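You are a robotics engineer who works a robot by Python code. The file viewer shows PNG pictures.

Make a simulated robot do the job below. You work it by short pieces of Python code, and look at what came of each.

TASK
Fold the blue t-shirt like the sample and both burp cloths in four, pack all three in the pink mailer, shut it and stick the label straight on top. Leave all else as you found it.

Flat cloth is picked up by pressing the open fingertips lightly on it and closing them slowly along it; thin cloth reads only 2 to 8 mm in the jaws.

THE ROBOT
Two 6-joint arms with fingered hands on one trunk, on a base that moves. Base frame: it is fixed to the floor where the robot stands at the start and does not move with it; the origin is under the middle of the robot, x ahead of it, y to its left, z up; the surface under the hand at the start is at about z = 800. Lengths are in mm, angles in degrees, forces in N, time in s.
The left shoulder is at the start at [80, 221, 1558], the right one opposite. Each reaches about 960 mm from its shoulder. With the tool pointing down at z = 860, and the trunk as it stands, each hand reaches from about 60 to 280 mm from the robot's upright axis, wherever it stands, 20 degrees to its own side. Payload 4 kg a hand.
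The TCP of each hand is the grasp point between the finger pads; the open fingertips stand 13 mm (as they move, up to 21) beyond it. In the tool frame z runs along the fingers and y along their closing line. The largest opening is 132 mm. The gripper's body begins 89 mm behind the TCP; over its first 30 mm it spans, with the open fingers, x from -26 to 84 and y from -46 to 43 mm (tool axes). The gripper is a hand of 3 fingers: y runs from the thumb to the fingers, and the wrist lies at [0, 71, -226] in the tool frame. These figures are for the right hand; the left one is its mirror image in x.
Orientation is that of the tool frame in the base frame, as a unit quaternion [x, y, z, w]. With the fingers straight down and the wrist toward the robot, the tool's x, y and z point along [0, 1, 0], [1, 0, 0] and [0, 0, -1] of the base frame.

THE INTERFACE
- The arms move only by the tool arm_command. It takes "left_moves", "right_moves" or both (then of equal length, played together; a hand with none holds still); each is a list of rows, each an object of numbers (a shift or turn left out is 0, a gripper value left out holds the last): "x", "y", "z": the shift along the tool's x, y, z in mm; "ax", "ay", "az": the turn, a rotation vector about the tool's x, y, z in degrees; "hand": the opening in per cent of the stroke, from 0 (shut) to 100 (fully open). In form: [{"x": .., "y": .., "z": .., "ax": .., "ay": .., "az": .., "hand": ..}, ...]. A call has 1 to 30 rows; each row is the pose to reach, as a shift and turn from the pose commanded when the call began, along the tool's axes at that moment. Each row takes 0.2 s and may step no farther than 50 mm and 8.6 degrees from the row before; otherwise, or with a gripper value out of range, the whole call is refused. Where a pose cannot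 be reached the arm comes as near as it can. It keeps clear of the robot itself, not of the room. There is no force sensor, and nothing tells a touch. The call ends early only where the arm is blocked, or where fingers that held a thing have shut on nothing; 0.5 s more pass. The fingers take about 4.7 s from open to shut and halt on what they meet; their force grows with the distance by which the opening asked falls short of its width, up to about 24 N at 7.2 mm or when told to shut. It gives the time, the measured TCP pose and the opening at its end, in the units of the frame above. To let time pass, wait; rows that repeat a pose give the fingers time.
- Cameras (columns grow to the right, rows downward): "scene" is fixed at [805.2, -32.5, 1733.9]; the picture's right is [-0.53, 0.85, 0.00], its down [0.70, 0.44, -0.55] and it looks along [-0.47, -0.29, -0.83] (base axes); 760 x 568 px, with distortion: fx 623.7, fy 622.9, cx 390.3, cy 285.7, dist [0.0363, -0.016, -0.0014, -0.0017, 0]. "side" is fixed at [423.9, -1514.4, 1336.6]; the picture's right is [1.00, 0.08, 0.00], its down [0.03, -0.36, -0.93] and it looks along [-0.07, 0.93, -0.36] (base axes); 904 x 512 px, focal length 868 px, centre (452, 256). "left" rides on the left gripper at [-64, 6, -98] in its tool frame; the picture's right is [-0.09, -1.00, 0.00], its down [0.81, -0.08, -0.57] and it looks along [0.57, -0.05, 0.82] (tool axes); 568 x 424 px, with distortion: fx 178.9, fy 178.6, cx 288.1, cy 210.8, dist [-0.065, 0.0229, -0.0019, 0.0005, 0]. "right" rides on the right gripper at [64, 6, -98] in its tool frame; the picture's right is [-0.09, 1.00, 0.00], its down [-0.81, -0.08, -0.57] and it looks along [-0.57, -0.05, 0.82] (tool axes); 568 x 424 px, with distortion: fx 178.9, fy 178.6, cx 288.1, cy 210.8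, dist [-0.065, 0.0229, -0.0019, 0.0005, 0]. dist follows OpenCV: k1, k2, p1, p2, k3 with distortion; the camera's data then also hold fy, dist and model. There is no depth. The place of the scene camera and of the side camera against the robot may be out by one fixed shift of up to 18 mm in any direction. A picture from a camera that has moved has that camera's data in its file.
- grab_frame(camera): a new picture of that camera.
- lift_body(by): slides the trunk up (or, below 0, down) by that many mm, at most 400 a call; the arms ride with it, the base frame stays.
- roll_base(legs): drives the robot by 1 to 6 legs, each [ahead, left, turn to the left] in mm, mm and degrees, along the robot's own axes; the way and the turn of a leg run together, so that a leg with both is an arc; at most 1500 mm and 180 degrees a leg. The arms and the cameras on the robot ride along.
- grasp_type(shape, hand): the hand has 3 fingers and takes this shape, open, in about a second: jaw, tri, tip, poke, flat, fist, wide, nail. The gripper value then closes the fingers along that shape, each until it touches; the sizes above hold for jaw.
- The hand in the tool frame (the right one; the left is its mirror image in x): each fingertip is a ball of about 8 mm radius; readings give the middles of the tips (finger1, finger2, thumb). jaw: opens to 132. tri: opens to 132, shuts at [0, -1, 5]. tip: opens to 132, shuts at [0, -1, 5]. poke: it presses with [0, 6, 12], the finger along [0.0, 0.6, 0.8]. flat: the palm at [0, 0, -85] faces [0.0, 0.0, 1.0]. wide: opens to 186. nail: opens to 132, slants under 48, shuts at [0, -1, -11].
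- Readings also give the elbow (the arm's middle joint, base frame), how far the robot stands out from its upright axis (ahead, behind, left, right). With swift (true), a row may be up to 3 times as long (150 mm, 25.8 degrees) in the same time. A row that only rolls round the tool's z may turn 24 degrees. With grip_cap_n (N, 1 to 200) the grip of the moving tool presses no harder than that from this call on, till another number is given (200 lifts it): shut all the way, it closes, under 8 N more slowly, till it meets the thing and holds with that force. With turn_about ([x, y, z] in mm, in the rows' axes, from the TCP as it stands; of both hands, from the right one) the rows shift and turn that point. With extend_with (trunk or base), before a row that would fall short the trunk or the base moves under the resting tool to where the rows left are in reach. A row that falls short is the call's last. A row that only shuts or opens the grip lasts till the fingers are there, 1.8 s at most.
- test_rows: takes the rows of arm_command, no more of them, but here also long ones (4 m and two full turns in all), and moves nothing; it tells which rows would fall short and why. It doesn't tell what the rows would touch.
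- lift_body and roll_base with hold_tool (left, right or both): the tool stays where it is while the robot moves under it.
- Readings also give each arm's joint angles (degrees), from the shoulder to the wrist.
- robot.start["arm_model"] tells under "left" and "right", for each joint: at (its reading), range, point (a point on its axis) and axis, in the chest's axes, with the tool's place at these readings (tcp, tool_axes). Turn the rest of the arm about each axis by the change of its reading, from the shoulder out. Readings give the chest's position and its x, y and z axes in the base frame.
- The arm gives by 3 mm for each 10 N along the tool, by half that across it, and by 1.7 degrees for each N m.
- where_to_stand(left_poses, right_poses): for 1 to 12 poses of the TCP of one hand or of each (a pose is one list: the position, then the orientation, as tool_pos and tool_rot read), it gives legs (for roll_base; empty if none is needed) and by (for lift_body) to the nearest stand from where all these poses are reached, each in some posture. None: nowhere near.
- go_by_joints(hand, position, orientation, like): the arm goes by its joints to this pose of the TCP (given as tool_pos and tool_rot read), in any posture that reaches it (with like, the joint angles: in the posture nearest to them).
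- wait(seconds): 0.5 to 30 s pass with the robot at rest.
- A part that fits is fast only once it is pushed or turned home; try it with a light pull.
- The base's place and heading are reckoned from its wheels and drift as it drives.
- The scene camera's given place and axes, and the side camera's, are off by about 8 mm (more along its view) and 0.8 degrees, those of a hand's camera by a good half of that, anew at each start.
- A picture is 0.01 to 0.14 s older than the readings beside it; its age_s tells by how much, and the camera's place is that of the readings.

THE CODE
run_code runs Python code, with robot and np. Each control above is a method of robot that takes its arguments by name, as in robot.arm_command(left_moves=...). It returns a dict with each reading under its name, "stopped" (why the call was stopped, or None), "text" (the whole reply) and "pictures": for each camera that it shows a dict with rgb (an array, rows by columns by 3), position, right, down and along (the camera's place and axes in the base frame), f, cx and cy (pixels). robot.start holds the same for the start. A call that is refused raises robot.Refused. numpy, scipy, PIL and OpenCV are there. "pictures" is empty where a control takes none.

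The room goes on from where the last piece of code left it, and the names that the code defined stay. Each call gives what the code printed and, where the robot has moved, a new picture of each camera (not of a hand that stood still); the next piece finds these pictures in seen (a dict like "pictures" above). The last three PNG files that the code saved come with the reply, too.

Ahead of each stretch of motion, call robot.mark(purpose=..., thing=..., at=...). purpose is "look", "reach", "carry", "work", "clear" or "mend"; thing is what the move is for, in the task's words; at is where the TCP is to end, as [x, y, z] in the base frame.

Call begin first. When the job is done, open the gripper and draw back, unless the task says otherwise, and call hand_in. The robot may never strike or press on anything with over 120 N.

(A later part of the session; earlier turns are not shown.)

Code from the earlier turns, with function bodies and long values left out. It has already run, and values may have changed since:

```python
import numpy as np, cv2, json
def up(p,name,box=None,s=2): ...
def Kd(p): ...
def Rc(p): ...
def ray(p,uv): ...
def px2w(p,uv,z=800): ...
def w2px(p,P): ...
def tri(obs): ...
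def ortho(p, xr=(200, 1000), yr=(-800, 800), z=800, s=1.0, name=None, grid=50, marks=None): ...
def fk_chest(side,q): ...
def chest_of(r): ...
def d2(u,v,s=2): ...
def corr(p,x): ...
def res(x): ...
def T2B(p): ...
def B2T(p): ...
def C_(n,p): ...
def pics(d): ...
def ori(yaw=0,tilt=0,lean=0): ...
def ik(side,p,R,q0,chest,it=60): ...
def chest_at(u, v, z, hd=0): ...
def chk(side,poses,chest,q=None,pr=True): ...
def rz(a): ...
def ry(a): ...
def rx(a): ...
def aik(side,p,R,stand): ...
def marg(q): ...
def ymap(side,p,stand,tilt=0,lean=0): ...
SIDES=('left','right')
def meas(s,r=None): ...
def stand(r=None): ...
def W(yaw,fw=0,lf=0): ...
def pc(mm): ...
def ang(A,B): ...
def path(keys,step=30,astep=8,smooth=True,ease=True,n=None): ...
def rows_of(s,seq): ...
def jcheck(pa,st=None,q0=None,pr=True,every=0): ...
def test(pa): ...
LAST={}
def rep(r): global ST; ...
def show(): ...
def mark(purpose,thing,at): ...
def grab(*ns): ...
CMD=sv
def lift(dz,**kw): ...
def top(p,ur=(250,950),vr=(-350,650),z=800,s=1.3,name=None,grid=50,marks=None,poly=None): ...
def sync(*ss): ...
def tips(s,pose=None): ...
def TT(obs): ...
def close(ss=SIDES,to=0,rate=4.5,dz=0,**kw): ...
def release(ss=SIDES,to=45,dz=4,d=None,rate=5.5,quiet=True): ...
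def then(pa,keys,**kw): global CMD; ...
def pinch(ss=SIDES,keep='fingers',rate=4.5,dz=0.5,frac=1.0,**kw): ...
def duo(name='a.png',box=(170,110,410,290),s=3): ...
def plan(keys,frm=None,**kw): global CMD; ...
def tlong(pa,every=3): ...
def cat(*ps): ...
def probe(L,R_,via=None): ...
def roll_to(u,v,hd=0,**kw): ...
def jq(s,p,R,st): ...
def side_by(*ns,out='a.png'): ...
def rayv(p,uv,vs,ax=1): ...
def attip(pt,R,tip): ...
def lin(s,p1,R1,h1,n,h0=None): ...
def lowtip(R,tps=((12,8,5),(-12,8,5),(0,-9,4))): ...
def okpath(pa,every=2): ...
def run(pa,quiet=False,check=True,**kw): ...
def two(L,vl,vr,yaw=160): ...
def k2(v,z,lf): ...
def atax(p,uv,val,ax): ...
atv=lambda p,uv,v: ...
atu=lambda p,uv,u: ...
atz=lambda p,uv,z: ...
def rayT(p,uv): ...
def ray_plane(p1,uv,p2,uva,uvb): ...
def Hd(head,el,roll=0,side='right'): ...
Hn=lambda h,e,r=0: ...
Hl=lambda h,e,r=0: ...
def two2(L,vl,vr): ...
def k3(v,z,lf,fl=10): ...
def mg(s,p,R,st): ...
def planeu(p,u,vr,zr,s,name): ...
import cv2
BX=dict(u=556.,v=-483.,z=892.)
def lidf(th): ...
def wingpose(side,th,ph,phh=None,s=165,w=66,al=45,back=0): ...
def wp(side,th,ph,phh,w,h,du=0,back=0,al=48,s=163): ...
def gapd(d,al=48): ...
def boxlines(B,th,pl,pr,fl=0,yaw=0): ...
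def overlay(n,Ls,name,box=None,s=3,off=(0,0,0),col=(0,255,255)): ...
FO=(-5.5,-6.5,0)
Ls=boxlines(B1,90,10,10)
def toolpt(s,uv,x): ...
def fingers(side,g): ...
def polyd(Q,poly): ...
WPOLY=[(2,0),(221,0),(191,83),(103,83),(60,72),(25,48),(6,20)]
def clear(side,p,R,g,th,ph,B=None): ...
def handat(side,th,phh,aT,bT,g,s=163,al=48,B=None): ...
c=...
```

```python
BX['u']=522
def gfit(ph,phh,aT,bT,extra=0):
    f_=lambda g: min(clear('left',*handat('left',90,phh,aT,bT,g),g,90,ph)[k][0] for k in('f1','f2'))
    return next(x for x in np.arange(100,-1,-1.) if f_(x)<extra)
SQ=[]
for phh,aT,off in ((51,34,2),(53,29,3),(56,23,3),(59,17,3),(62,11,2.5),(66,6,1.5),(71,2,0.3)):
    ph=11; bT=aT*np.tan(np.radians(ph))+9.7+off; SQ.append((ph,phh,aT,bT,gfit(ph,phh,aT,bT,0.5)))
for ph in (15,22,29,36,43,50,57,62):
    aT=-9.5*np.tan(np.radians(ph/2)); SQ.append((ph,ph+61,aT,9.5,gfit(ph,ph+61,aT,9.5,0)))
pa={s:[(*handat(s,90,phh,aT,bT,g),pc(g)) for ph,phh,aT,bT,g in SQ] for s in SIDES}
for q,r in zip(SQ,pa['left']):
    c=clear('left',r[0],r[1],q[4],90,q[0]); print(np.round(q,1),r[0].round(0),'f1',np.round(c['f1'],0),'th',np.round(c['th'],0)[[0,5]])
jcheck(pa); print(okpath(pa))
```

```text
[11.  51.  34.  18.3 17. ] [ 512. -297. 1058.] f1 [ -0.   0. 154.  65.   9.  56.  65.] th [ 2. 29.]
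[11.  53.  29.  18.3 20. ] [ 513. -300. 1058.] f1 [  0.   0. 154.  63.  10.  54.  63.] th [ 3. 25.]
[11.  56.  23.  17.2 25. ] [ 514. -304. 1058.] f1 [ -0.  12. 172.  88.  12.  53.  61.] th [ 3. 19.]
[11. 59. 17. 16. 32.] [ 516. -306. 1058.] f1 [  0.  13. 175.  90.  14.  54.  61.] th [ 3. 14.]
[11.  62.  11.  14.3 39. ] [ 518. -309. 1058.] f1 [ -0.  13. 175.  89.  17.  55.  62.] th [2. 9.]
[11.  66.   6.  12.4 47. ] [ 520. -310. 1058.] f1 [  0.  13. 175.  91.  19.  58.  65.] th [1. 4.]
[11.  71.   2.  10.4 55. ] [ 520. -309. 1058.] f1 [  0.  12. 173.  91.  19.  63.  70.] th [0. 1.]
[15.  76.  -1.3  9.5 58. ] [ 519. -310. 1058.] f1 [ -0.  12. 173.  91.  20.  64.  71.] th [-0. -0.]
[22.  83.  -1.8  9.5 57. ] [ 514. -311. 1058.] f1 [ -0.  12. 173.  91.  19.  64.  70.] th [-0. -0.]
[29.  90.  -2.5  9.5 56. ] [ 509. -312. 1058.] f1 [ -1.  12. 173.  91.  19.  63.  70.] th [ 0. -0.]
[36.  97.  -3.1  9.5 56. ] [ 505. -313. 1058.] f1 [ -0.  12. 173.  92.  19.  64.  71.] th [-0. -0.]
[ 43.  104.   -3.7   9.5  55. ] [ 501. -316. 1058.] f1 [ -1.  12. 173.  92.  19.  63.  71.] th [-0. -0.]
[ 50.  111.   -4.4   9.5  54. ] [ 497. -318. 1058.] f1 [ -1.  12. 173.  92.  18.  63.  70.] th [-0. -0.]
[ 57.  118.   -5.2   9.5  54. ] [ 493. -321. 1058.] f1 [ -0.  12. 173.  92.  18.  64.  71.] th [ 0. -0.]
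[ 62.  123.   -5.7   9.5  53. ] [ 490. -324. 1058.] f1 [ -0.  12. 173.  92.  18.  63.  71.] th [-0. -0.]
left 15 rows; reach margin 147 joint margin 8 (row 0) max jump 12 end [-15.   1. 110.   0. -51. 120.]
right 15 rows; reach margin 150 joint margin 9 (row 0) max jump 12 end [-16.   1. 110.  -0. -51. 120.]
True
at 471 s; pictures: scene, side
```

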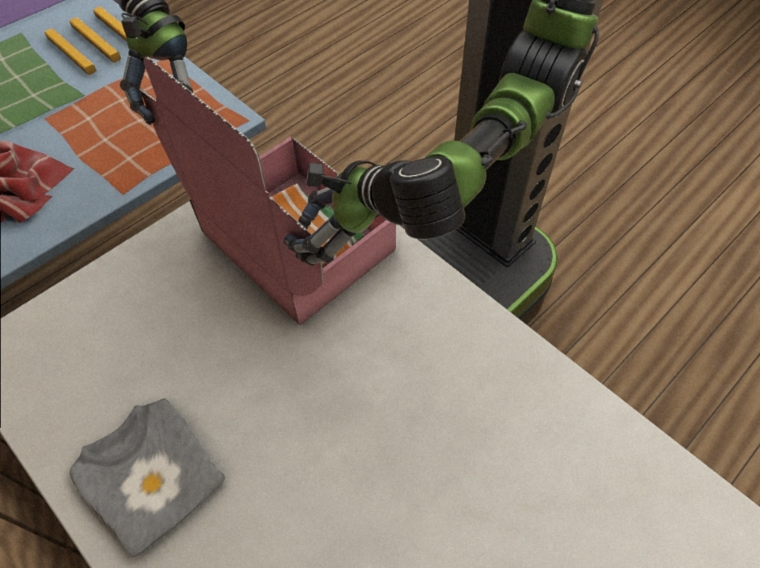

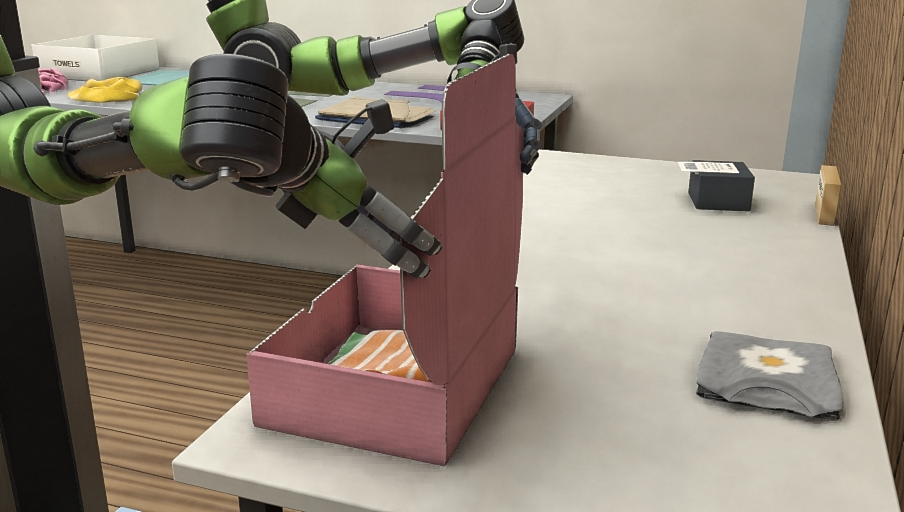

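```python
A=np.array(SQ[:8]); gg=np.array([17,21,26,31.5,37,42.5,48,53,57])
A2=np.array([[np.interp(g,A[:,4],A[:,j]) for j in range(5)] for g in gg])
S2=[tuple(x) for x in A2]+SQ[8:11]
pa={s:[(*handat(s,90,phh,aT,bT,g),pc(g)) for ph,phh,aT,bT,g in S2] for s in SIDES}
mark('work','side wings of the pink mailer',pa['left'][-1][0])
run(pa,grip_cap_n=15)
grab('left','right','side','scene')
Ls=boxlines(dict(u=524,v=-476.5,z=892),90,36,36)
overlay('side',Ls,'a.png',(220,30,620,490),2,FO)
overlay('left',Ls,'l.png',(110,40,480,340),2); overlay('right',Ls,'r.png',(90,40,460,340),2); side_by('l.png','r.png',out='b.png')
```

```text
Traceback (most recent call last):
  File "code163", line 6, in <module>
    run(pa,grip_cap_n=15)
    ~~~^^^^^^^^^^^^^^^^^^
  File "code67", line 14, in run
    r=robot.arm_command(**{s+'_moves':rows_of(s,q[i:j]) for s,q in pa.items()},**kw); rep(r)
Refused: row 10 steps farther than a row can; nothing moved
at 471 s; pictures: scene, side
```

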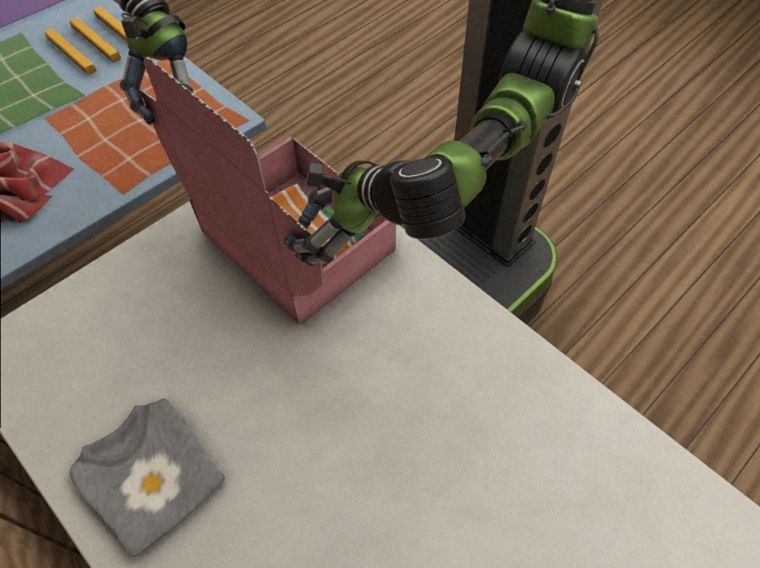

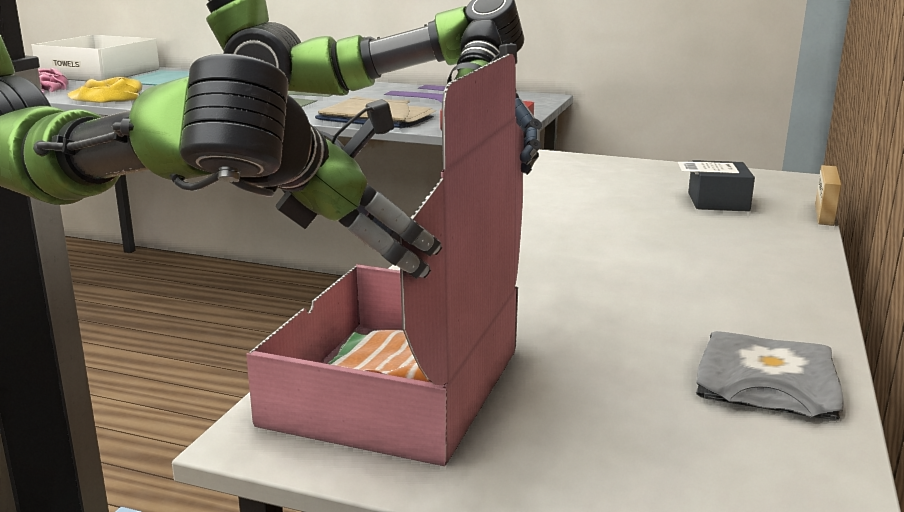

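```python
S2=[tuple(x) for x in A2[:-1]]+[SQ[7]]+SQ[8:11]
pa={s:[(*handat(s,90,phh,aT,bT,g),pc(g)) for ph,phh,aT,bT,g in S2] for s in SIDES}
print([round(x[1],1) for x in S2])
mark('work','side wings of the pink mailer',pa['left'][-1][0])
run(pa,grip_cap_n=15)
grab('left','right','side','scene')
Ls=boxlines(dict(u=524,v=-476.5,z=892),90,36,36)
overlay('side',Ls,'a.png',(220,30,620,490),2,FO)
overlay('left',Ls,'l.png',(110,40,480,340),2); overlay('right',Ls,'r.png',(90,40,460,340),2); side_by('l.png','r.png',out='b.png')
```

```text
[np.float64(51.0), np.float64(53.6), np.float64(56.4), np.float64(58.8), np.float64(61.1), np.float64(63.8), np.float64(66.6), np.float64(69.8), 76, 83, 90, 97]
t 474.3 stopped None stand [-1.3330e+02 -4.7930e+02  1.4993e+03  2.0000e-01]
left [ 504.4 -312.4 1059.3] err [-0.4  0.8  1.4] 0.4deg w 40.3 [[-11.4, 24.8, 4.2], [11.9, 32.6, 5.5], [1.0, -24.0, 2.7]] [ -1.   2. 109.  39. -65.  77.]
right [ 504.5 -640.7 1058.5] err [-0.3 -1.   0.6] 0.3deg w 40.3 [[11.9, 24.8, 3.8], [-12.1, 31.3, 4.8], [-0.8, -24.9, 2.3]] [ -1.   2. 109.  38. -65.  78.]
at 474 s; pictures: scene, right, left, side, a.png, b.png
```

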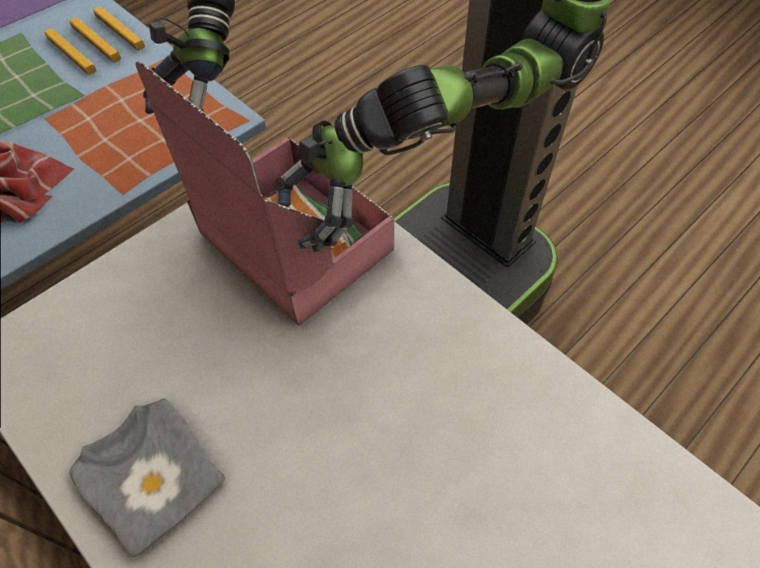

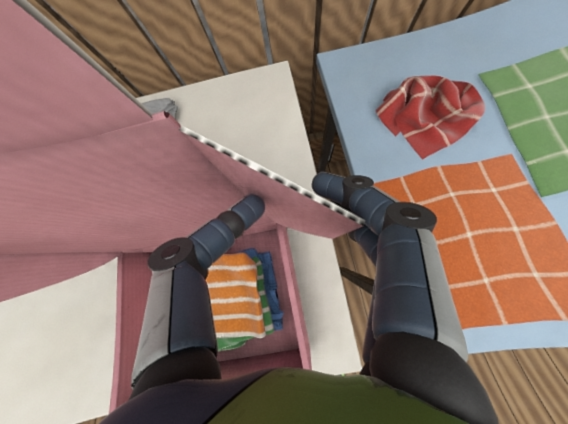

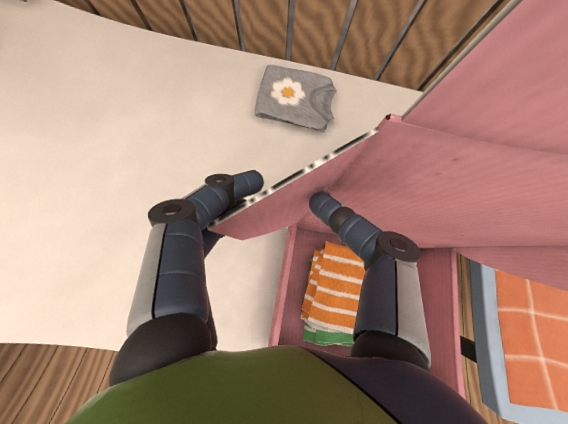

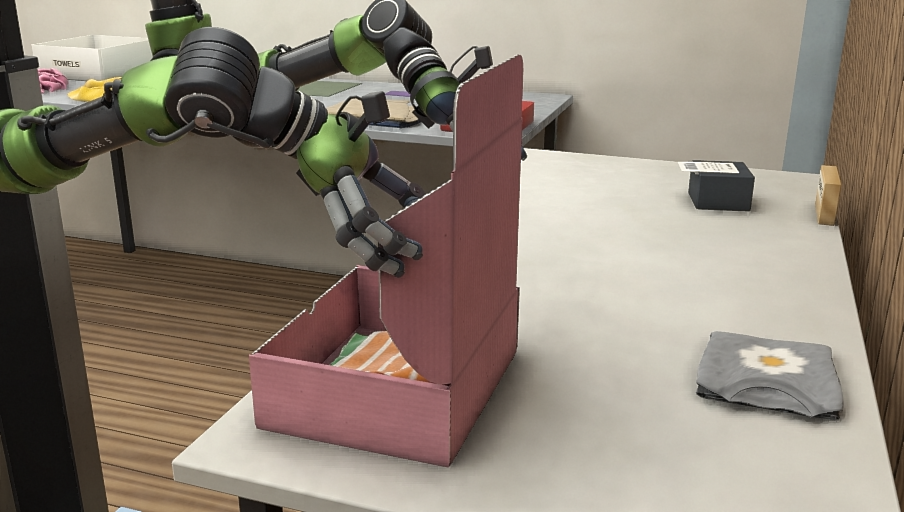

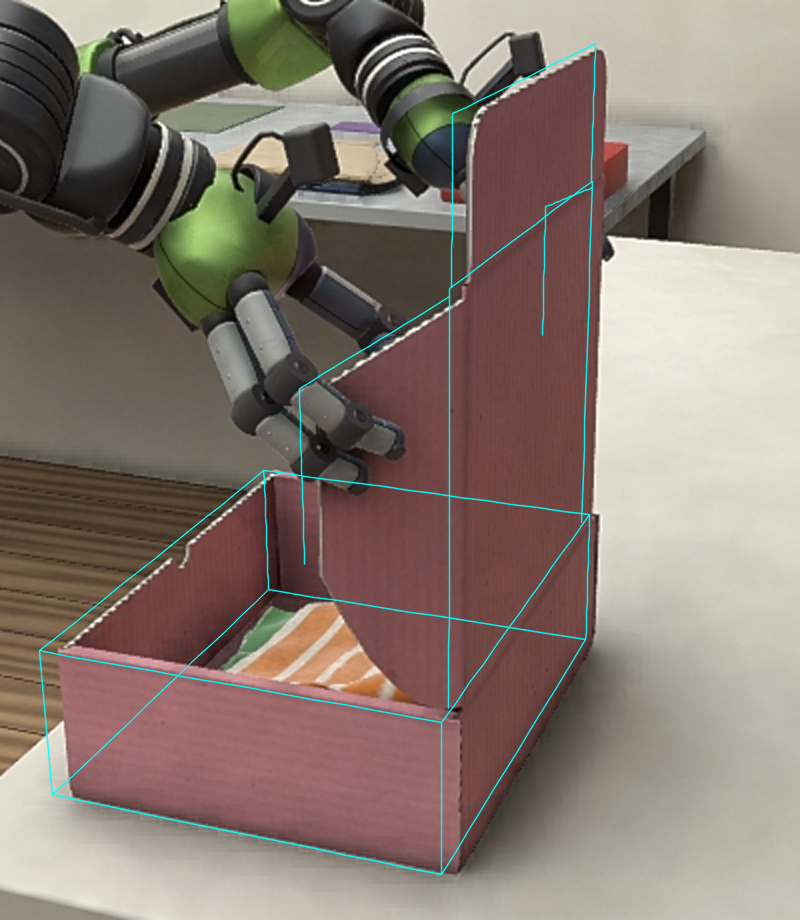

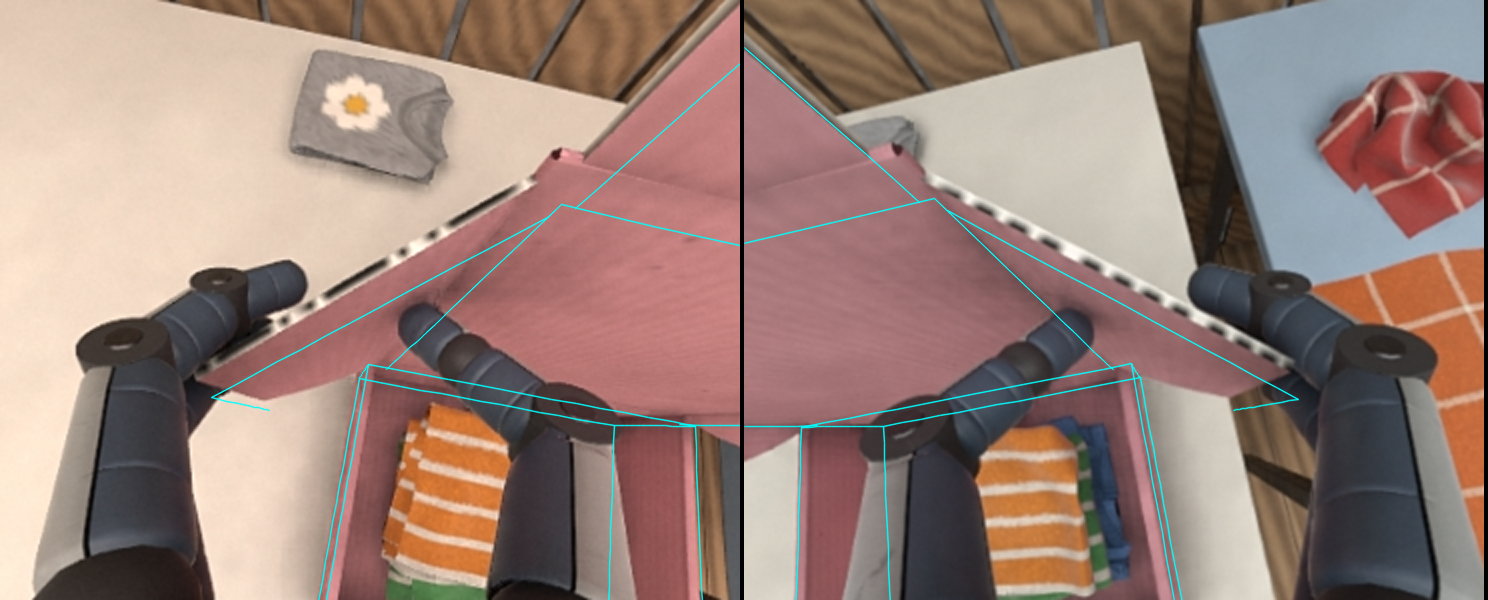

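```python
r=robot.grab_frame(camera='left'); print(r['text'][:1800]); print(CMD['left'][2])
```

```text
taken
42.42424242424242
at 474 s; pictures: none, as the robot has not moved
```

```python
r=robot.wait(seconds=0.5); rep(r); show(); print(r['text'][:1500]); print([round(x[4],1) for x in S2])
```

```text
t 474.8 stopped None stand [-1.3330e+02 -4.7940e+02  1.4992e+03  2.0000e-01]
left [ 504.4 -312.8 1059. ] err [-0.4  0.4  1.1] 0.4deg w 53.9 [[-11.8, 35.7, 6.4], [12.1, 37.1, 6.4], [-0.9, -35.9, 4.2]] [ -1.   2. 109.  39. -65.  78.]
right [ 504.4 -640.7 1058.3] err [-0.4 -1.   0.4] 0.3deg w 41.5 [[11.9, 26.3, 5.8], [-11.8, 32.2, 4.6], [0.0, -28.2, 3.5]] [ -1.   1. 109.  38. -65.  78.]
time: 474.8
left_tool_pos: [413.0, -426.3, 1059.0]
left_tool_rot: [0.058, 0.912, -0.028, 0.404]
left_gripper_width: 53.9
left_shape: jaw
left_fingertips: [[-11.8, 35.7, 6.4], [12.1, 37.1, 6.4], [-0.9, -35.9, 4.2]]
left_joint angles: [-0.8, 1.5, 0.0, 109.3, 38.7, -64.9, 77.5]
left_elbow: [-68.0, -248.0, 1125.0]
right_tool_pos: [333.1, -744.3, 1058.3]
right_tool_rot: [0.899, -0.166, 0.398, 0.073]
right_gripper_width: 41.5
right_shape: jaw
right_fingertips: [[11.9, 26.3, 5.8], [-11.8, 32.2, 4.6], [0.0, -28.2, 3.5]]
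right_joint angles: [-1.1, 1.4, 0.0, 109.3, 38.0, -64.7, 78.0]
right_elbow: [-175.0, -675.0, 1125.0]
trunk travel left (down, up): [-752.0, 88.0]
robot x, y, heading: [-246.1, -432.5, -13.9]
stands out: [660.0, 290.0, 290.0, 290.0]
chest position: [-242.5, -431.9, 1499.2]
chest axes: [[0.9702, -0.2422, -0.002], [0.2422, 0.9702, 0.0001], [0.0019, -0.0006, 1.0]]
[np.float64(17.0), np.float64(21.0), np.float64(26.0), np.float64(31.5), np.float64(37.0), np.float64(42.5), np.float64(48.0), np.float64(53.0), np.float64(58.0), np.float64(57.0), np.float64(56.0), np.float64(56.0)]
at 475 s; pictures: scene, left, side
```

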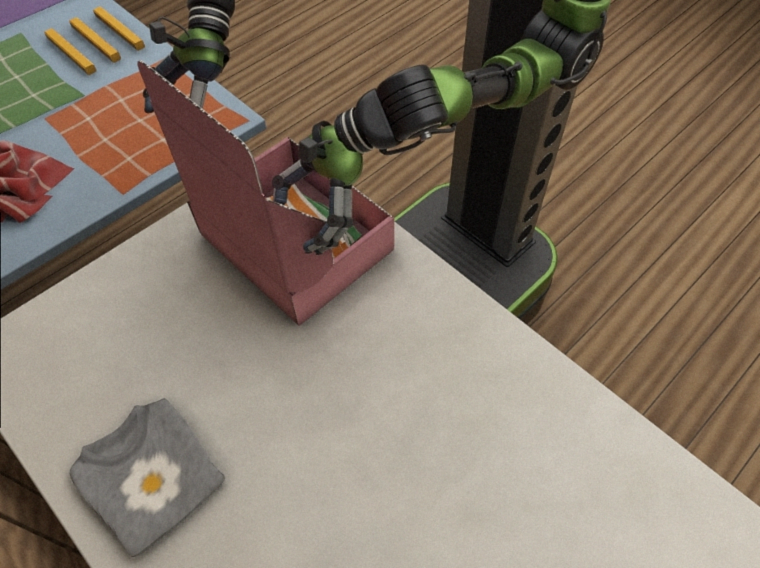

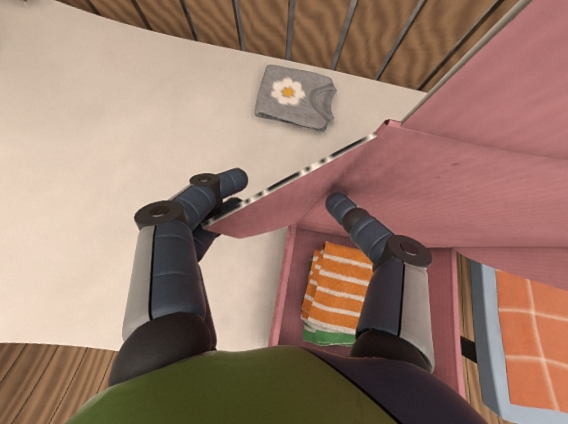

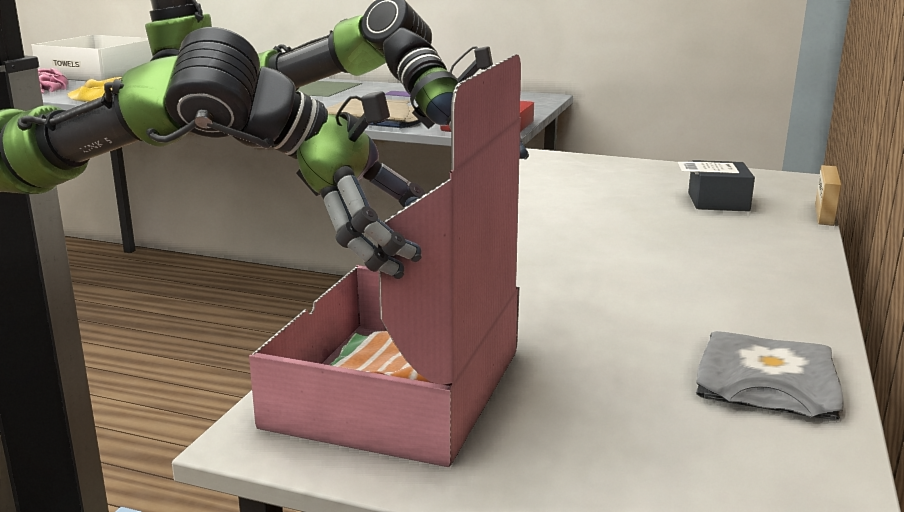

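```python
BX['u']=526
def fingerpose(side,th,ph,phh,g,wtip,s=163,al=48):
    sg=1 if side=='left' else -1; sh,nh=lidf(th); vh=np.array([0,sg,0.]); H=np.array([BX['u'],BX['v']+sg*130,BX['z']])
    wd=vh*np.cos(np.radians(ph))+nh*np.sin(np.radians(ph)); o=-nh*np.cos(np.radians(ph))+vh*np.sin(np.radians(ph))
    _,R=wingpose(side,th,0,phh,al=al); low=np.array([12*sg,8+g/2,4.5])
    for off in np.arange(40,0,-.5):
        p=H+wtip*wd+off*o+s*sh-R@low; p=p+sh*(s-(p+R@[0,0,4.3]-H)@sh)
        c=clear(side,p,R,g,th,ph)
        if min(c['f1'][0],c['f2'][0])<0: break
    return p,R,c
S3=[(43,104,54),(50,111,54),(57,117,54)]
rowsW={s:[(*handat(s,90,phh,-9.5*np.tan(np.radians(ph/2)),9.5,g),pc(g)) for ph,phh,g in S3] for s in SIDES}
for ph,phh,g,wt in ((64,120,52,68),(71,120,48,66),(78,118,43,64),(85,114,38,63),(92,110,33,63),(99,106,28,64),(105,103,24,65),(111,101,20,67),(115,100,20,68)):
    for s in SIDES:
        p,R,c=fingerpose(s,90,ph,phh,g,wt); rowsW[s].append((p,R,pc(g)))
        if s=='left': print(ph,phh,g,p.round(0),{k:np.round(v,0)[:6].tolist() for k,v in c.items()}, 'knuckle v',round((p+R@[0,-(49+g*.25+11),-42])[1]-BX['v']),'body v',round((p+R@[0,-46,-138])[1]-BX['v']))
print([r[0].round(0) for r in rowsW['left'][:4]]); print([r[0].round(0) for r in rowsW['right']])
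jcheck(rowsW); print(okpath(rowsW))
```

```text
64 120 52 [ 494. -328. 1058.] {'f1': [-0.0, 12.0, 173.0, 90.0, 18.0, 61.0], 'f2': [6.0, 15.0, 199.0, 88.0, 31.0, 57.0], 'th': [5.0, 0.0, 163.0, 6.0, -14.0, 2.0]} knuckle v 70 body v 58
71 120 48 [ 489. -336. 1058.] {'f1': [-0.0, 12.0, 173.0, 90.0, 15.0, 58.0], 'f2': [6.0, 15.0, 199.0, 87.0, 27.0, 52.0], 'th': [12.0, 0.0, 163.0, 12.0, -22.0, 9.0]} knuckle v 62 body v 49
78 118 43 [ 484. -346. 1058.] {'f1': [-0.0, 12.0, 173.0, 89.0, 11.0, 55.0], 'f2': [6.0, 15.0, 199.0, 85.0, 21.0, 46.0], 'th': [20.0, 0.0, 163.0, 19.0, -30.0, 16.0]} knuckle v 53 body v 41
85 114 38 [ 479. -355. 1058.] {'f1': [-1.0, 0.0, 154.0, 63.0, 9.0, 54.0], 'f2': [7.0, 0.0, 172.0, 49.0, 17.0, 42.0], 'th': [26.0, 0.0, 163.0, 29.0, -35.0, 23.0]} knuckle v 46 body v 38
92 110 33 [ 475. -361. 1058.] {'f1': [-0.0, 0.0, 154.0, 63.0, 9.0, 54.0], 'f2': [5.0, 0.0, 172.0, 48.0, 14.0, 40.0], 'th': [26.0, 0.0, 163.0, 40.0, -36.0, 29.0]} knuckle v 41 body v 38
99 106 28 [ 472. -367. 1058.] {'f1': [-0.0, 0.0, 154.0, 64.0, 9.0, 55.0], 'f2': [2.0, 0.0, 172.0, 48.0, 11.0, 40.0], 'th': [25.0, 0.0, 163.0, 51.0, -34.0, 35.0]} knuckle v 37 body v 37
105 103 24 [ 470. -372. 1058.] {'f1': [0.0, 0.0, 154.0, 65.0, 10.0, 56.0], 'f2': [-0.0, 0.0, 172.0, 49.0, 9.0, 40.0], 'th': [22.0, 0.0, 163.0, 59.0, -31.0, 39.0]} knuckle v 33 body v 37
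111 101 20 [ 467. -376. 1058.] {'f1': [3.0, 0.0, 154.0, 67.0, 12.0, 57.0], 'f2': [-0.0, 0.0, 172.0, 51.0, 9.0, 42.0], 'th': [16.0, 0.0, 163.0, 66.0, -26.0, 43.0]} knuckle v 31 body v 36
115 100 20 [ 466. -380. 1058.] {'f1': [4.0, 0.0, 154.0, 68.0, 14.0, 58.0], 'f2': [-0.0, 0.0, 172.0, 52.0, 9.0, 42.0], 'th': [15.0, 0.0, 163.0, 70.0, -24.0, 44.0]} knuckle v 27 body v 33
[array([ 505., -316., 1058.]), array([ 501., -318., 1058.]), array([ 497., -321., 1058.]), array([ 494., -328., 1058.])]
[array([ 505., -637., 1058.]), array([ 501., -635., 1058.]), array([ 497., -632., 1058.]), array([ 494., -625., 1058.]), array([ 489., -617., 1058.]), array([ 484., -607., 1058.]), array([ 479., -599., 1058.]), array([ 475., -592., 1058.]), array([ 472., -586., 1058.]), array([ 470., -581., 1058.]), array([ 467., -577., 1058.]), array([ 466., -573., 1058.])]
Traceback (most recent call last):
  File "code167", line 18, in <module>
    jcheck(rowsW); print(okpath(rowsW))
    ~~~~~~^^^^^^^
  File "code7", line 53, in jcheck
    so,m=aik(s,p,R,st); wr=min(wr,m)
         ~~~^^^^^^^^^^
  File "code6", line 23, in aik
    M=(rz(-q1)@ry(-(A5+q2+q4))).T@Rl@Rw.T
               ~~^^^^^^^^^^^^^
  File "code6", line 8, in ry
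    def ry(a): return Rot.from_euler('y',a,degrees=True).as_matrix()
                      ~~~~~~~~~~~~~~^^^^^^^^^^^^^^^^^^^^
ValueError: Expected `angles` parameter to have shape (N, 1), got (9, 5).
at 475 s; pictures: none, as the robot has not moved
```

```python
A2=np.degrees(np.arctan2(-118.4,323.1))-38.79-37.21
jcheck(rowsW)
mark('work','side wings of the pink mailer',rowsW['left'][-1][0])
run(rowsW)
grab('left','right','side','scene')
Ls=boxlines(dict(u=528,v=-476.5,z=892),90,112,112)
overlay('side',Ls,'a.png',(220,30,620,490),2,FO)
overlay('left',Ls,'l.png',(110,40,480,340),2); overlay('right',Ls,'r.png',(90,40,460,340),2); side_by('l.png','r.png',out='b.png')
```

```text
left 12 rows; reach margin 244 joint margin 33 (row 10) max jump 11 end [-14.  -3. 114.  26. -57.  92.]
right 12 rows; reach margin 245 joint margin 33 (row 10) max jump 11 end [-14.  -3. 114.  25. -57.  93.]
t 478.0 stopped None stand [-1.3330e+02 -4.7930e+02  1.4993e+03  2.0000e-01]
left [ 465.2 -379.  1060. ] err [-1.2  0.9  2.1] 0.5deg w 18.0 [[-12.7, 16.7, 3.4], [11.3, 12.0, 2.2], [0.2, -6.7, -0.6]] [-13.  -3. 115.  26. -57.  92.]
right [ 465.8 -573.4 1059.2] err [-0.6 -0.3  1.3] 0.2deg w 20.8 [[12.3, 20.0, 5.9], [-12.2, 17.5, 4.9], [-0.5, -19.1, 4.4]] [-14.  -3. 114.  25. -57.  92.]
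at 478 s; pictures: scene, right, left, side, a.png, b.png
```

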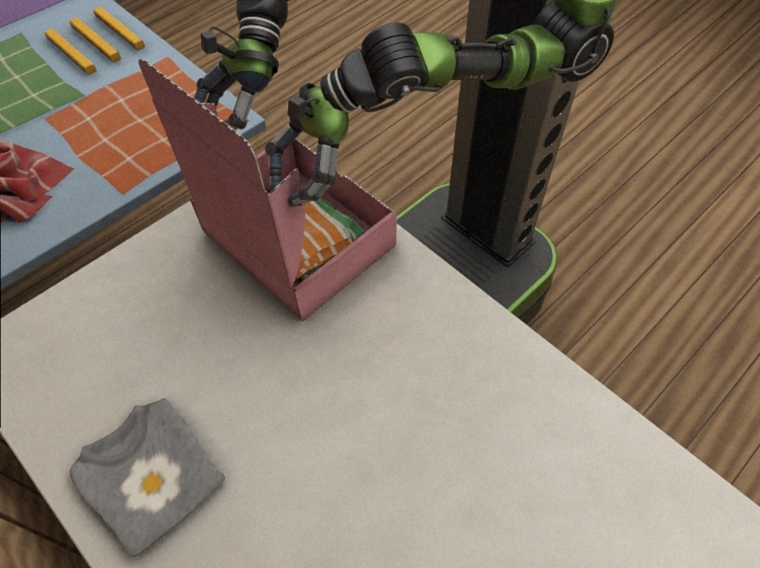

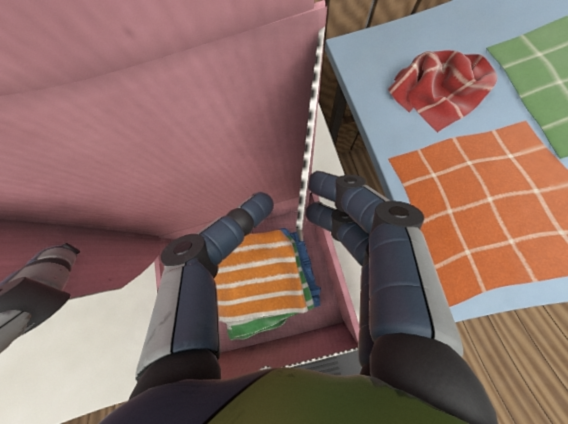

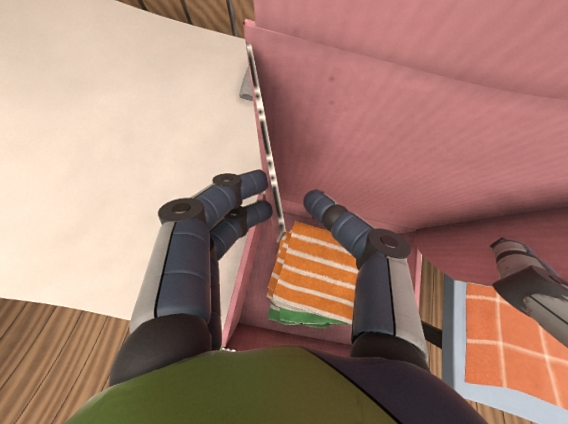

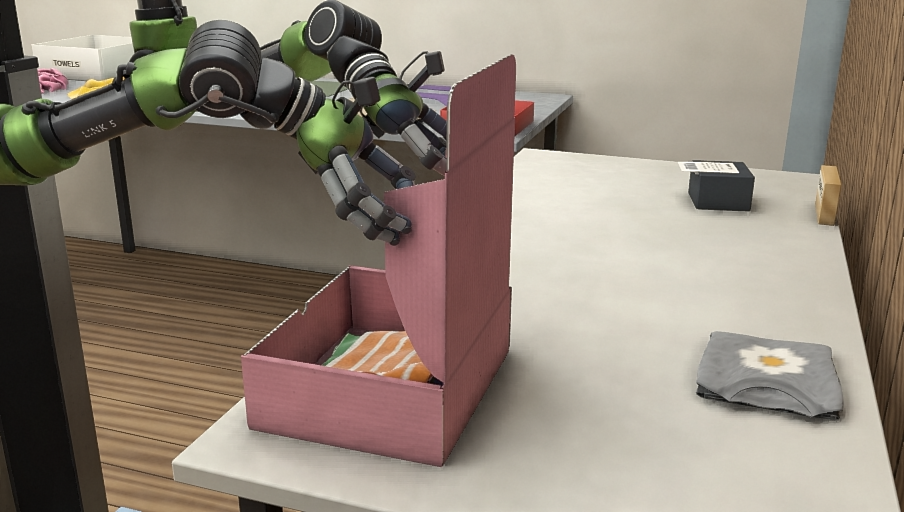

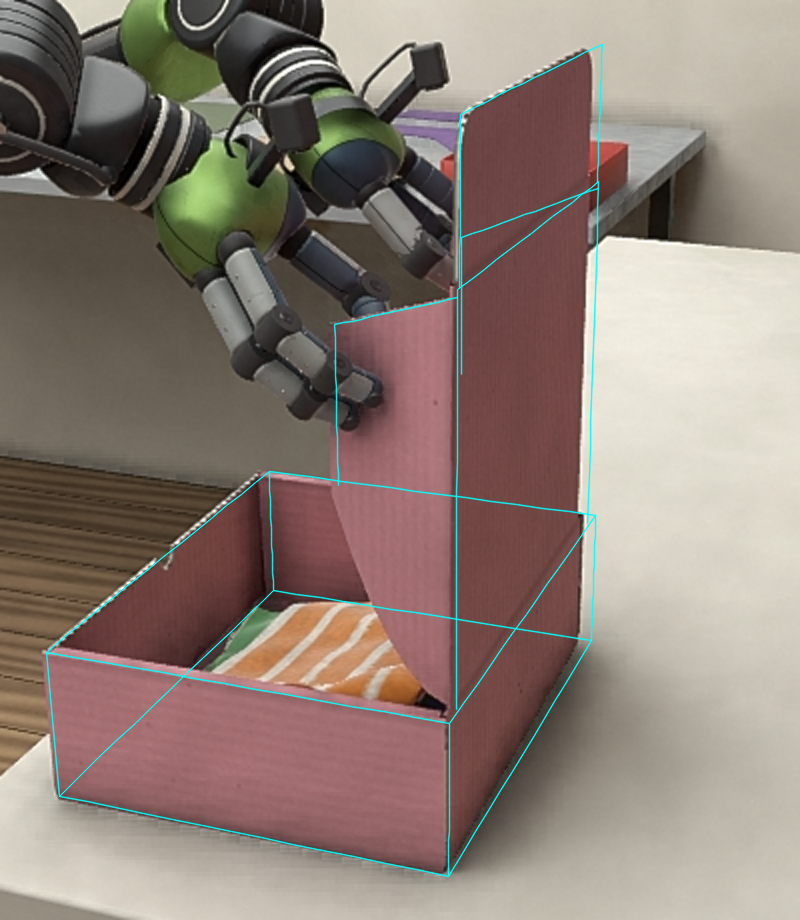

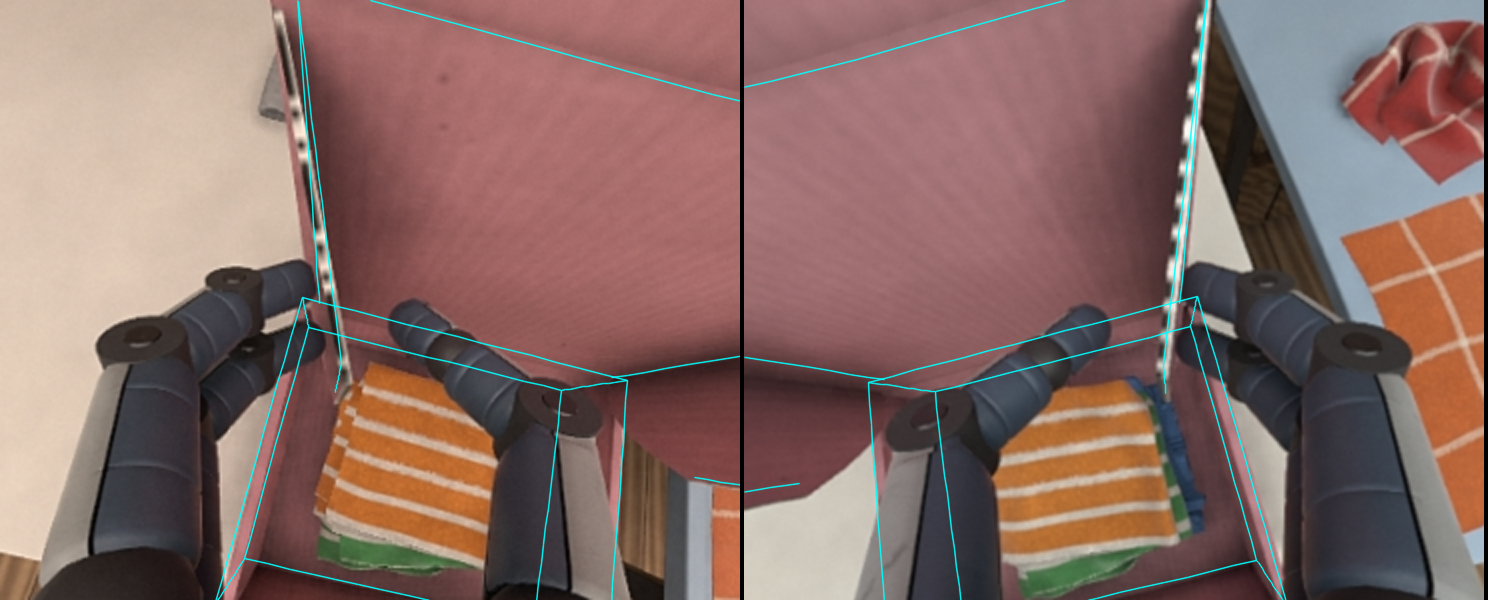

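```python
print(W(0,60,0).round(2))
st=stand()
for zc in (1499,1585):
  st2=(st[0],st[1],zc,st[3])
  print('trunk',zc)
  for fw,u,z in ((55,560,1150),(80,548,1150),(100,535,1140),(118,520,1135),(110,515,1090)):
    print(' right flap',fw,[jq('right',np.array([u,v,z]),W(0,fw,0),st2) for v in(-476,-520)])
  for th,fw in ((90,-15),(90,-5),(90,5),(70,0),(45,15),(20,30),(0,30)):
    sh,nh=lidf(th); p=np.array([555,-440,892])+205*sh+30*nh
    print(' left lid',th,fw,p.round(0),jq('left',p,W(0,fw,0),st2))
```

```text
[[ 0.    0.5   0.87]
 [ 1.    0.    0.  ]
 [ 0.    0.87 -0.5 ]]
trunk 1499
 right flap 55 [(array([ -25.,   28.,   95.,   -7., -109.,   23.]), 179), (array([ -21.,   25.,   99.,   -6., -110.,   18.]), 195)]
 right flap 80 [(array([-30.,  13., 102., -19., -80.,  27.]), 212), (array([-25.,  11., 106., -16., -80.,  22.]), 230)]
 right flap 100 [(array([-32.,   6.,  97., -35., -53.,  41.]), 190), (array([-27.,   2., 101., -30., -51.,  35.]), 207)]
 right flap 118 [(array([-33.,   4.,  86., -68., -35.,  72.]), 146), (array([-28.,   0.,  90., -64., -31.,  67.]), 162)]
 right flap 110 [(array([-34.,   3.,  85., -59., -38.,  65.]), 142), (array([-28.,  -1.,  89., -54., -34.,  59.]), 158)]
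 left lid 90 -15 [ 525. -440. 1097.] ('far', -35)
 left lid 90 -5 [ 525. -440. 1097.] (array([ -15.,   63.,   25.,   14., -131.,   20.]), 4)
 left lid 90 5 [ 525. -440. 1097.] (array([ -16.,   50.,   53.,   13., -136.,   23.]), 44)
 left lid 70 0 [ 457. -440. 1074.] (array([ -18.,   40.,   67.,   19., -144.,   29.]), 81)
 left lid 45 15 [ 389. -440. 1016.] (array([ -22.,   19.,   94.,   13., -135.,   29.]), 175)
 left lid 20 30 [ 352. -440.  934.] (array([ -27.,    3.,  100.,    5., -112.,   29.]), 202)
 left lid 0 30 [ 350. -440.  862.] (array([ -28.,    2.,   89.,    5., -100.,   28.]), 154)
trunk 1585
 right flap 55 [(array([-25.,  23.,  87.,  -6., -96.,  24.]), 147), (array([-21.,  21.,  91.,  -5., -97.,  20.]), 163)]
 right flap 80 [(array([-30.,  10.,  92., -20., -68.,  32.]), 166), (array([-25.,   7.,  96., -17., -67.,  26.]), 182)]
 right flap 100 [(array([-32.,   6.,  83., -44., -42.,  53.]), 133), (array([-27.,   2.,  87., -39., -39.,  46.]), 149)]
 right flap 118 [(array([-33.,   7.,  67., -91., -33.,  99.]), 82), (array([-28.,   3.,  72., -92., -27.,  98.]), 96)]
 right flap 110 [(array([-34.,   7.,  66., -80., -32.,  91.]), 77), (array([-28.,   3.,  70., -78., -27.,  87.]), 91)]
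 left lid 90 -15 [ 525. -440. 1097.] ('far', -62)
 left lid 90 -5 [ 525. -440. 1097.] ('far', -22)
 left lid 90 5 [ 525. -440. 1097.] (array([ -16.,   50.,   38.,   11., -122.,   19.]), 18)
 left lid 70 0 [ 457. -440. 1074.] (array([ -18.,   39.,   55.,   15., -131.,   23.]), 49)
 left lid 45 15 [ 389. -440. 1016.] (array([ -22.,   16.,   82.,   11., -122.,   26.]), 131)
 left lid 20 30 [ 352. -440.  934.] (array([-27.,   3.,  86.,   5., -97.,  27.]), 143)
 left lid 0 30 [ 350. -440.  862.] (array([-28.,   5.,  70.,   5., -84.,  26.]), 90)
at 478 s; pictures: none, as the robot has not moved
```

```python
pa={}
for s in SIDES:
    sg=1 if s=='left' else -1; p,R,h=CMD[s]; q=[]
    for t in (.15,.45,.8,1): q.append((p+np.array([32*t,0,0]),R,h))
    for i,t in enumerate((.15,.35,.55,.75,.9,1)): q.append((p+np.array([32,sg*17*t,0]),R,pc(20+5*(i+1))))
    pa[s]=q
mark('work','pink mailer',pa['left'][-1][0])
run(pa)
BX['u']=556
grab('left','right','side','scene')
Ls=boxlines(dict(u=556,v=-476.5,z=892),90,95,95)
overlay('side',Ls,'a.png',(220,30,620,490),2,FO)
overlay('left',Ls,'l.png',(110,0,480,340),2); overlay('right',Ls,'r.png',(90,0,460,340),2); side_by('l.png','r.png',out='b.png')
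```

```text
t 481.1 stopped None stand [-1.3330e+02 -4.7930e+02  1.4992e+03  2.0000e-01]
left [ 498.  -362.9 1059.2] err [-0.4  0.   1.3] 0.4deg w 51.8 [[-12.6, 33.5, 5.5], [12.1, 35.3, 5.1], [-0.5, -33.7, 3.5]] [-10.   1. 110.  29. -58.  88.]
right [ 498.1 -590.1 1058.2] err [-0.3 -0.1  0.3] 0.1deg w 51.5 [[12.3, 32.8, 4.9], [-12.5, 36.0, 4.8], [-0.8, -34.4, 4.2]] [-10.   1. 110.  28. -58.  89.]
at 481 s; pictures: scene, right, left, side, a.png, b.png
```

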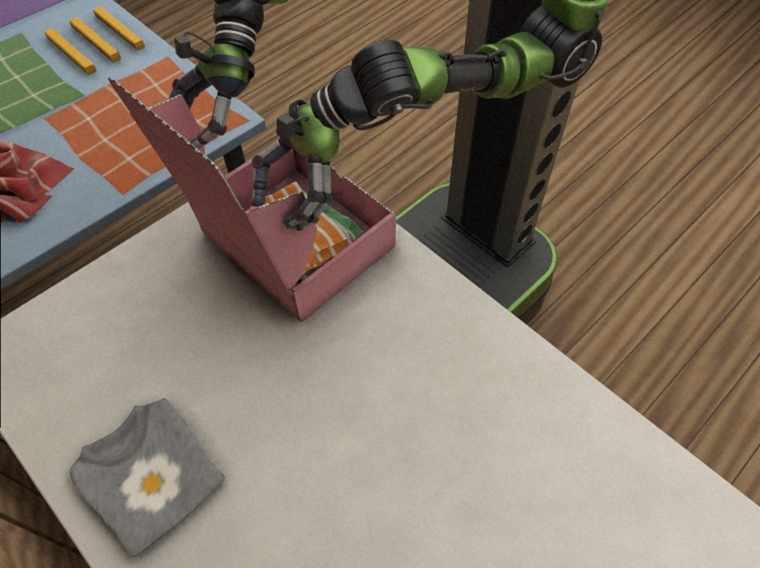

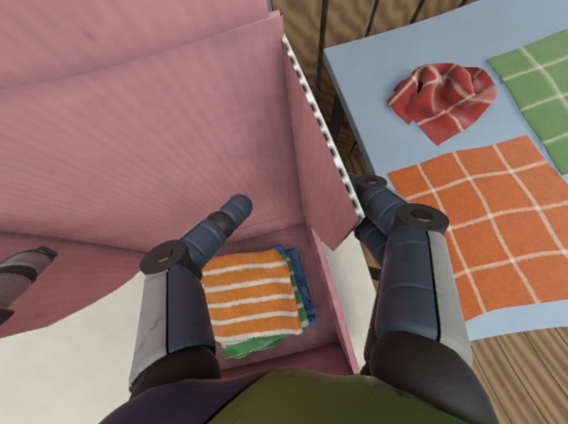

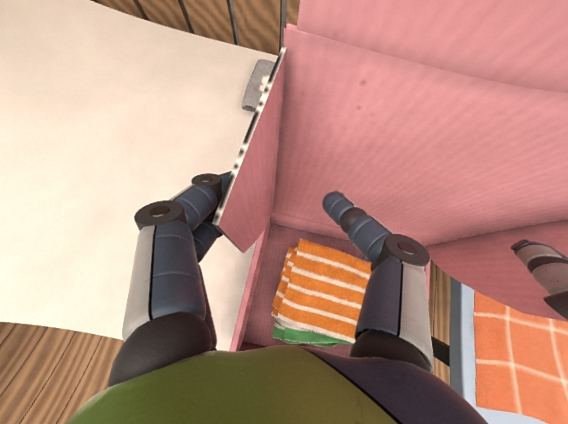

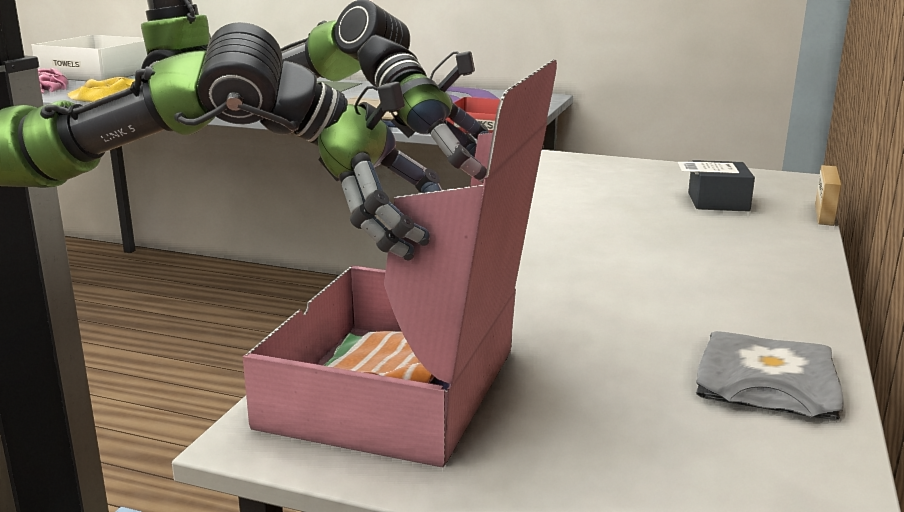

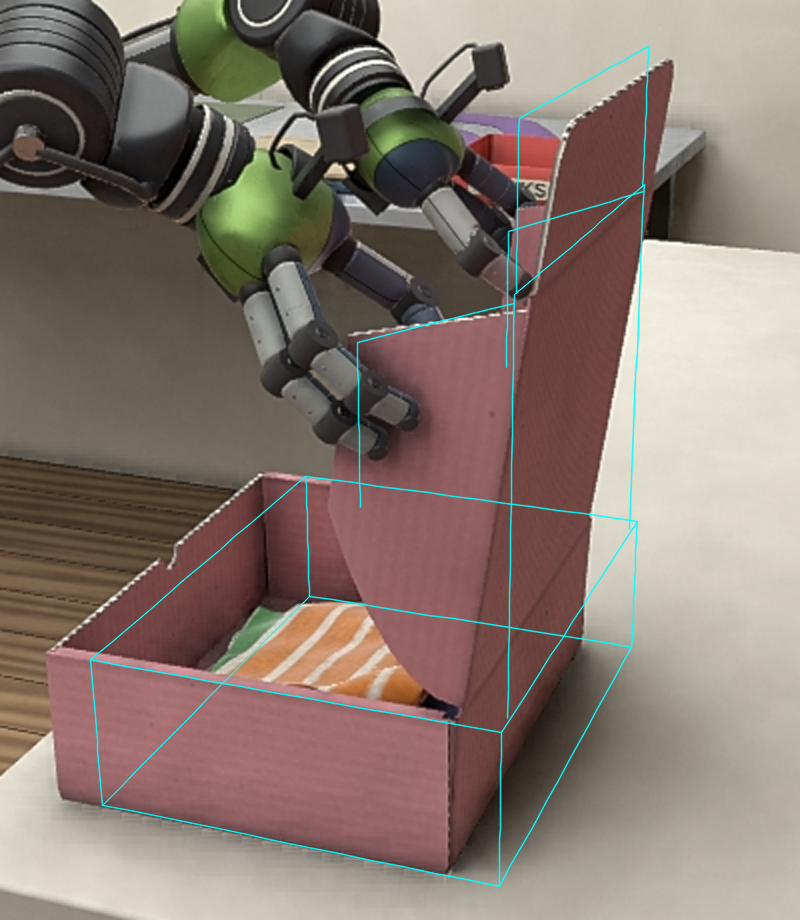

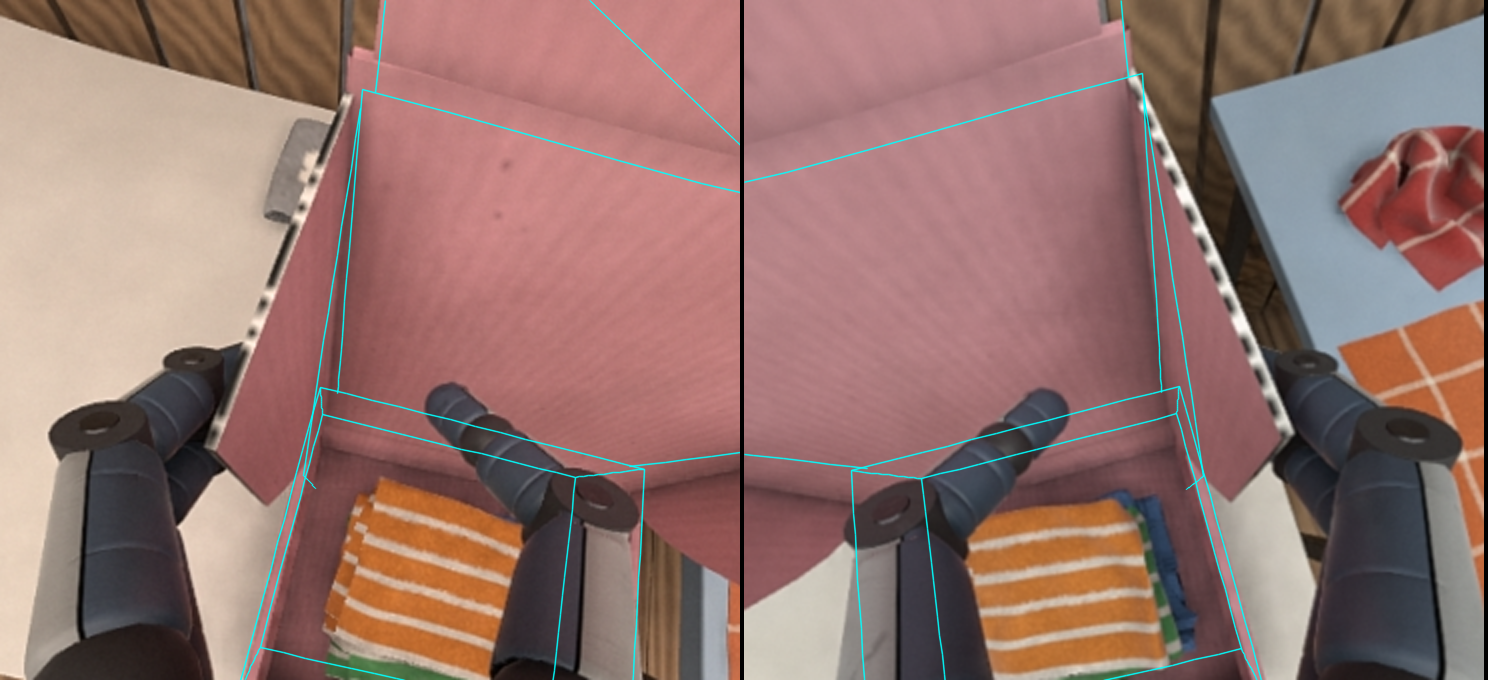

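```python
Ls=boxlines(dict(u=528,v=-476.5,z=892),98.5,76,76)
overlay('side',Ls,'a.png',(220,30,620,490),2,FO)
overlay('left',Ls,'l.png',(110,0,480,400),2); overlay('right',Ls,'r.png',(90,0,460,400),2); side_by('l.png','r.png',out='b.png')
overlay('scene',Ls,'c.png',(90,30,420,340),3,FO)
BX['u']=528
sh,nh=lidf(98.5)
for s in SIDES:
    sg=1 if s=='left' else -1
    print(s,[np.round([(t-[528,0,892])@sh,(t-[528,0,892])@nh,sg*(t[1]+476.5)-130],1) for t in tips(s)])
```

```text
left [array([167.4,  48.6,  18.8]), array([147. ,  62.6,  17.6]), array([160.4,  45.6, -49.1])]
right [array([166.6,  49.1,  18. ]), array([146. ,  63.2,  18.3]), array([157.9,  45.2, -49.8])]
at 481 s; pictures: a.png, b.png, c.png
```

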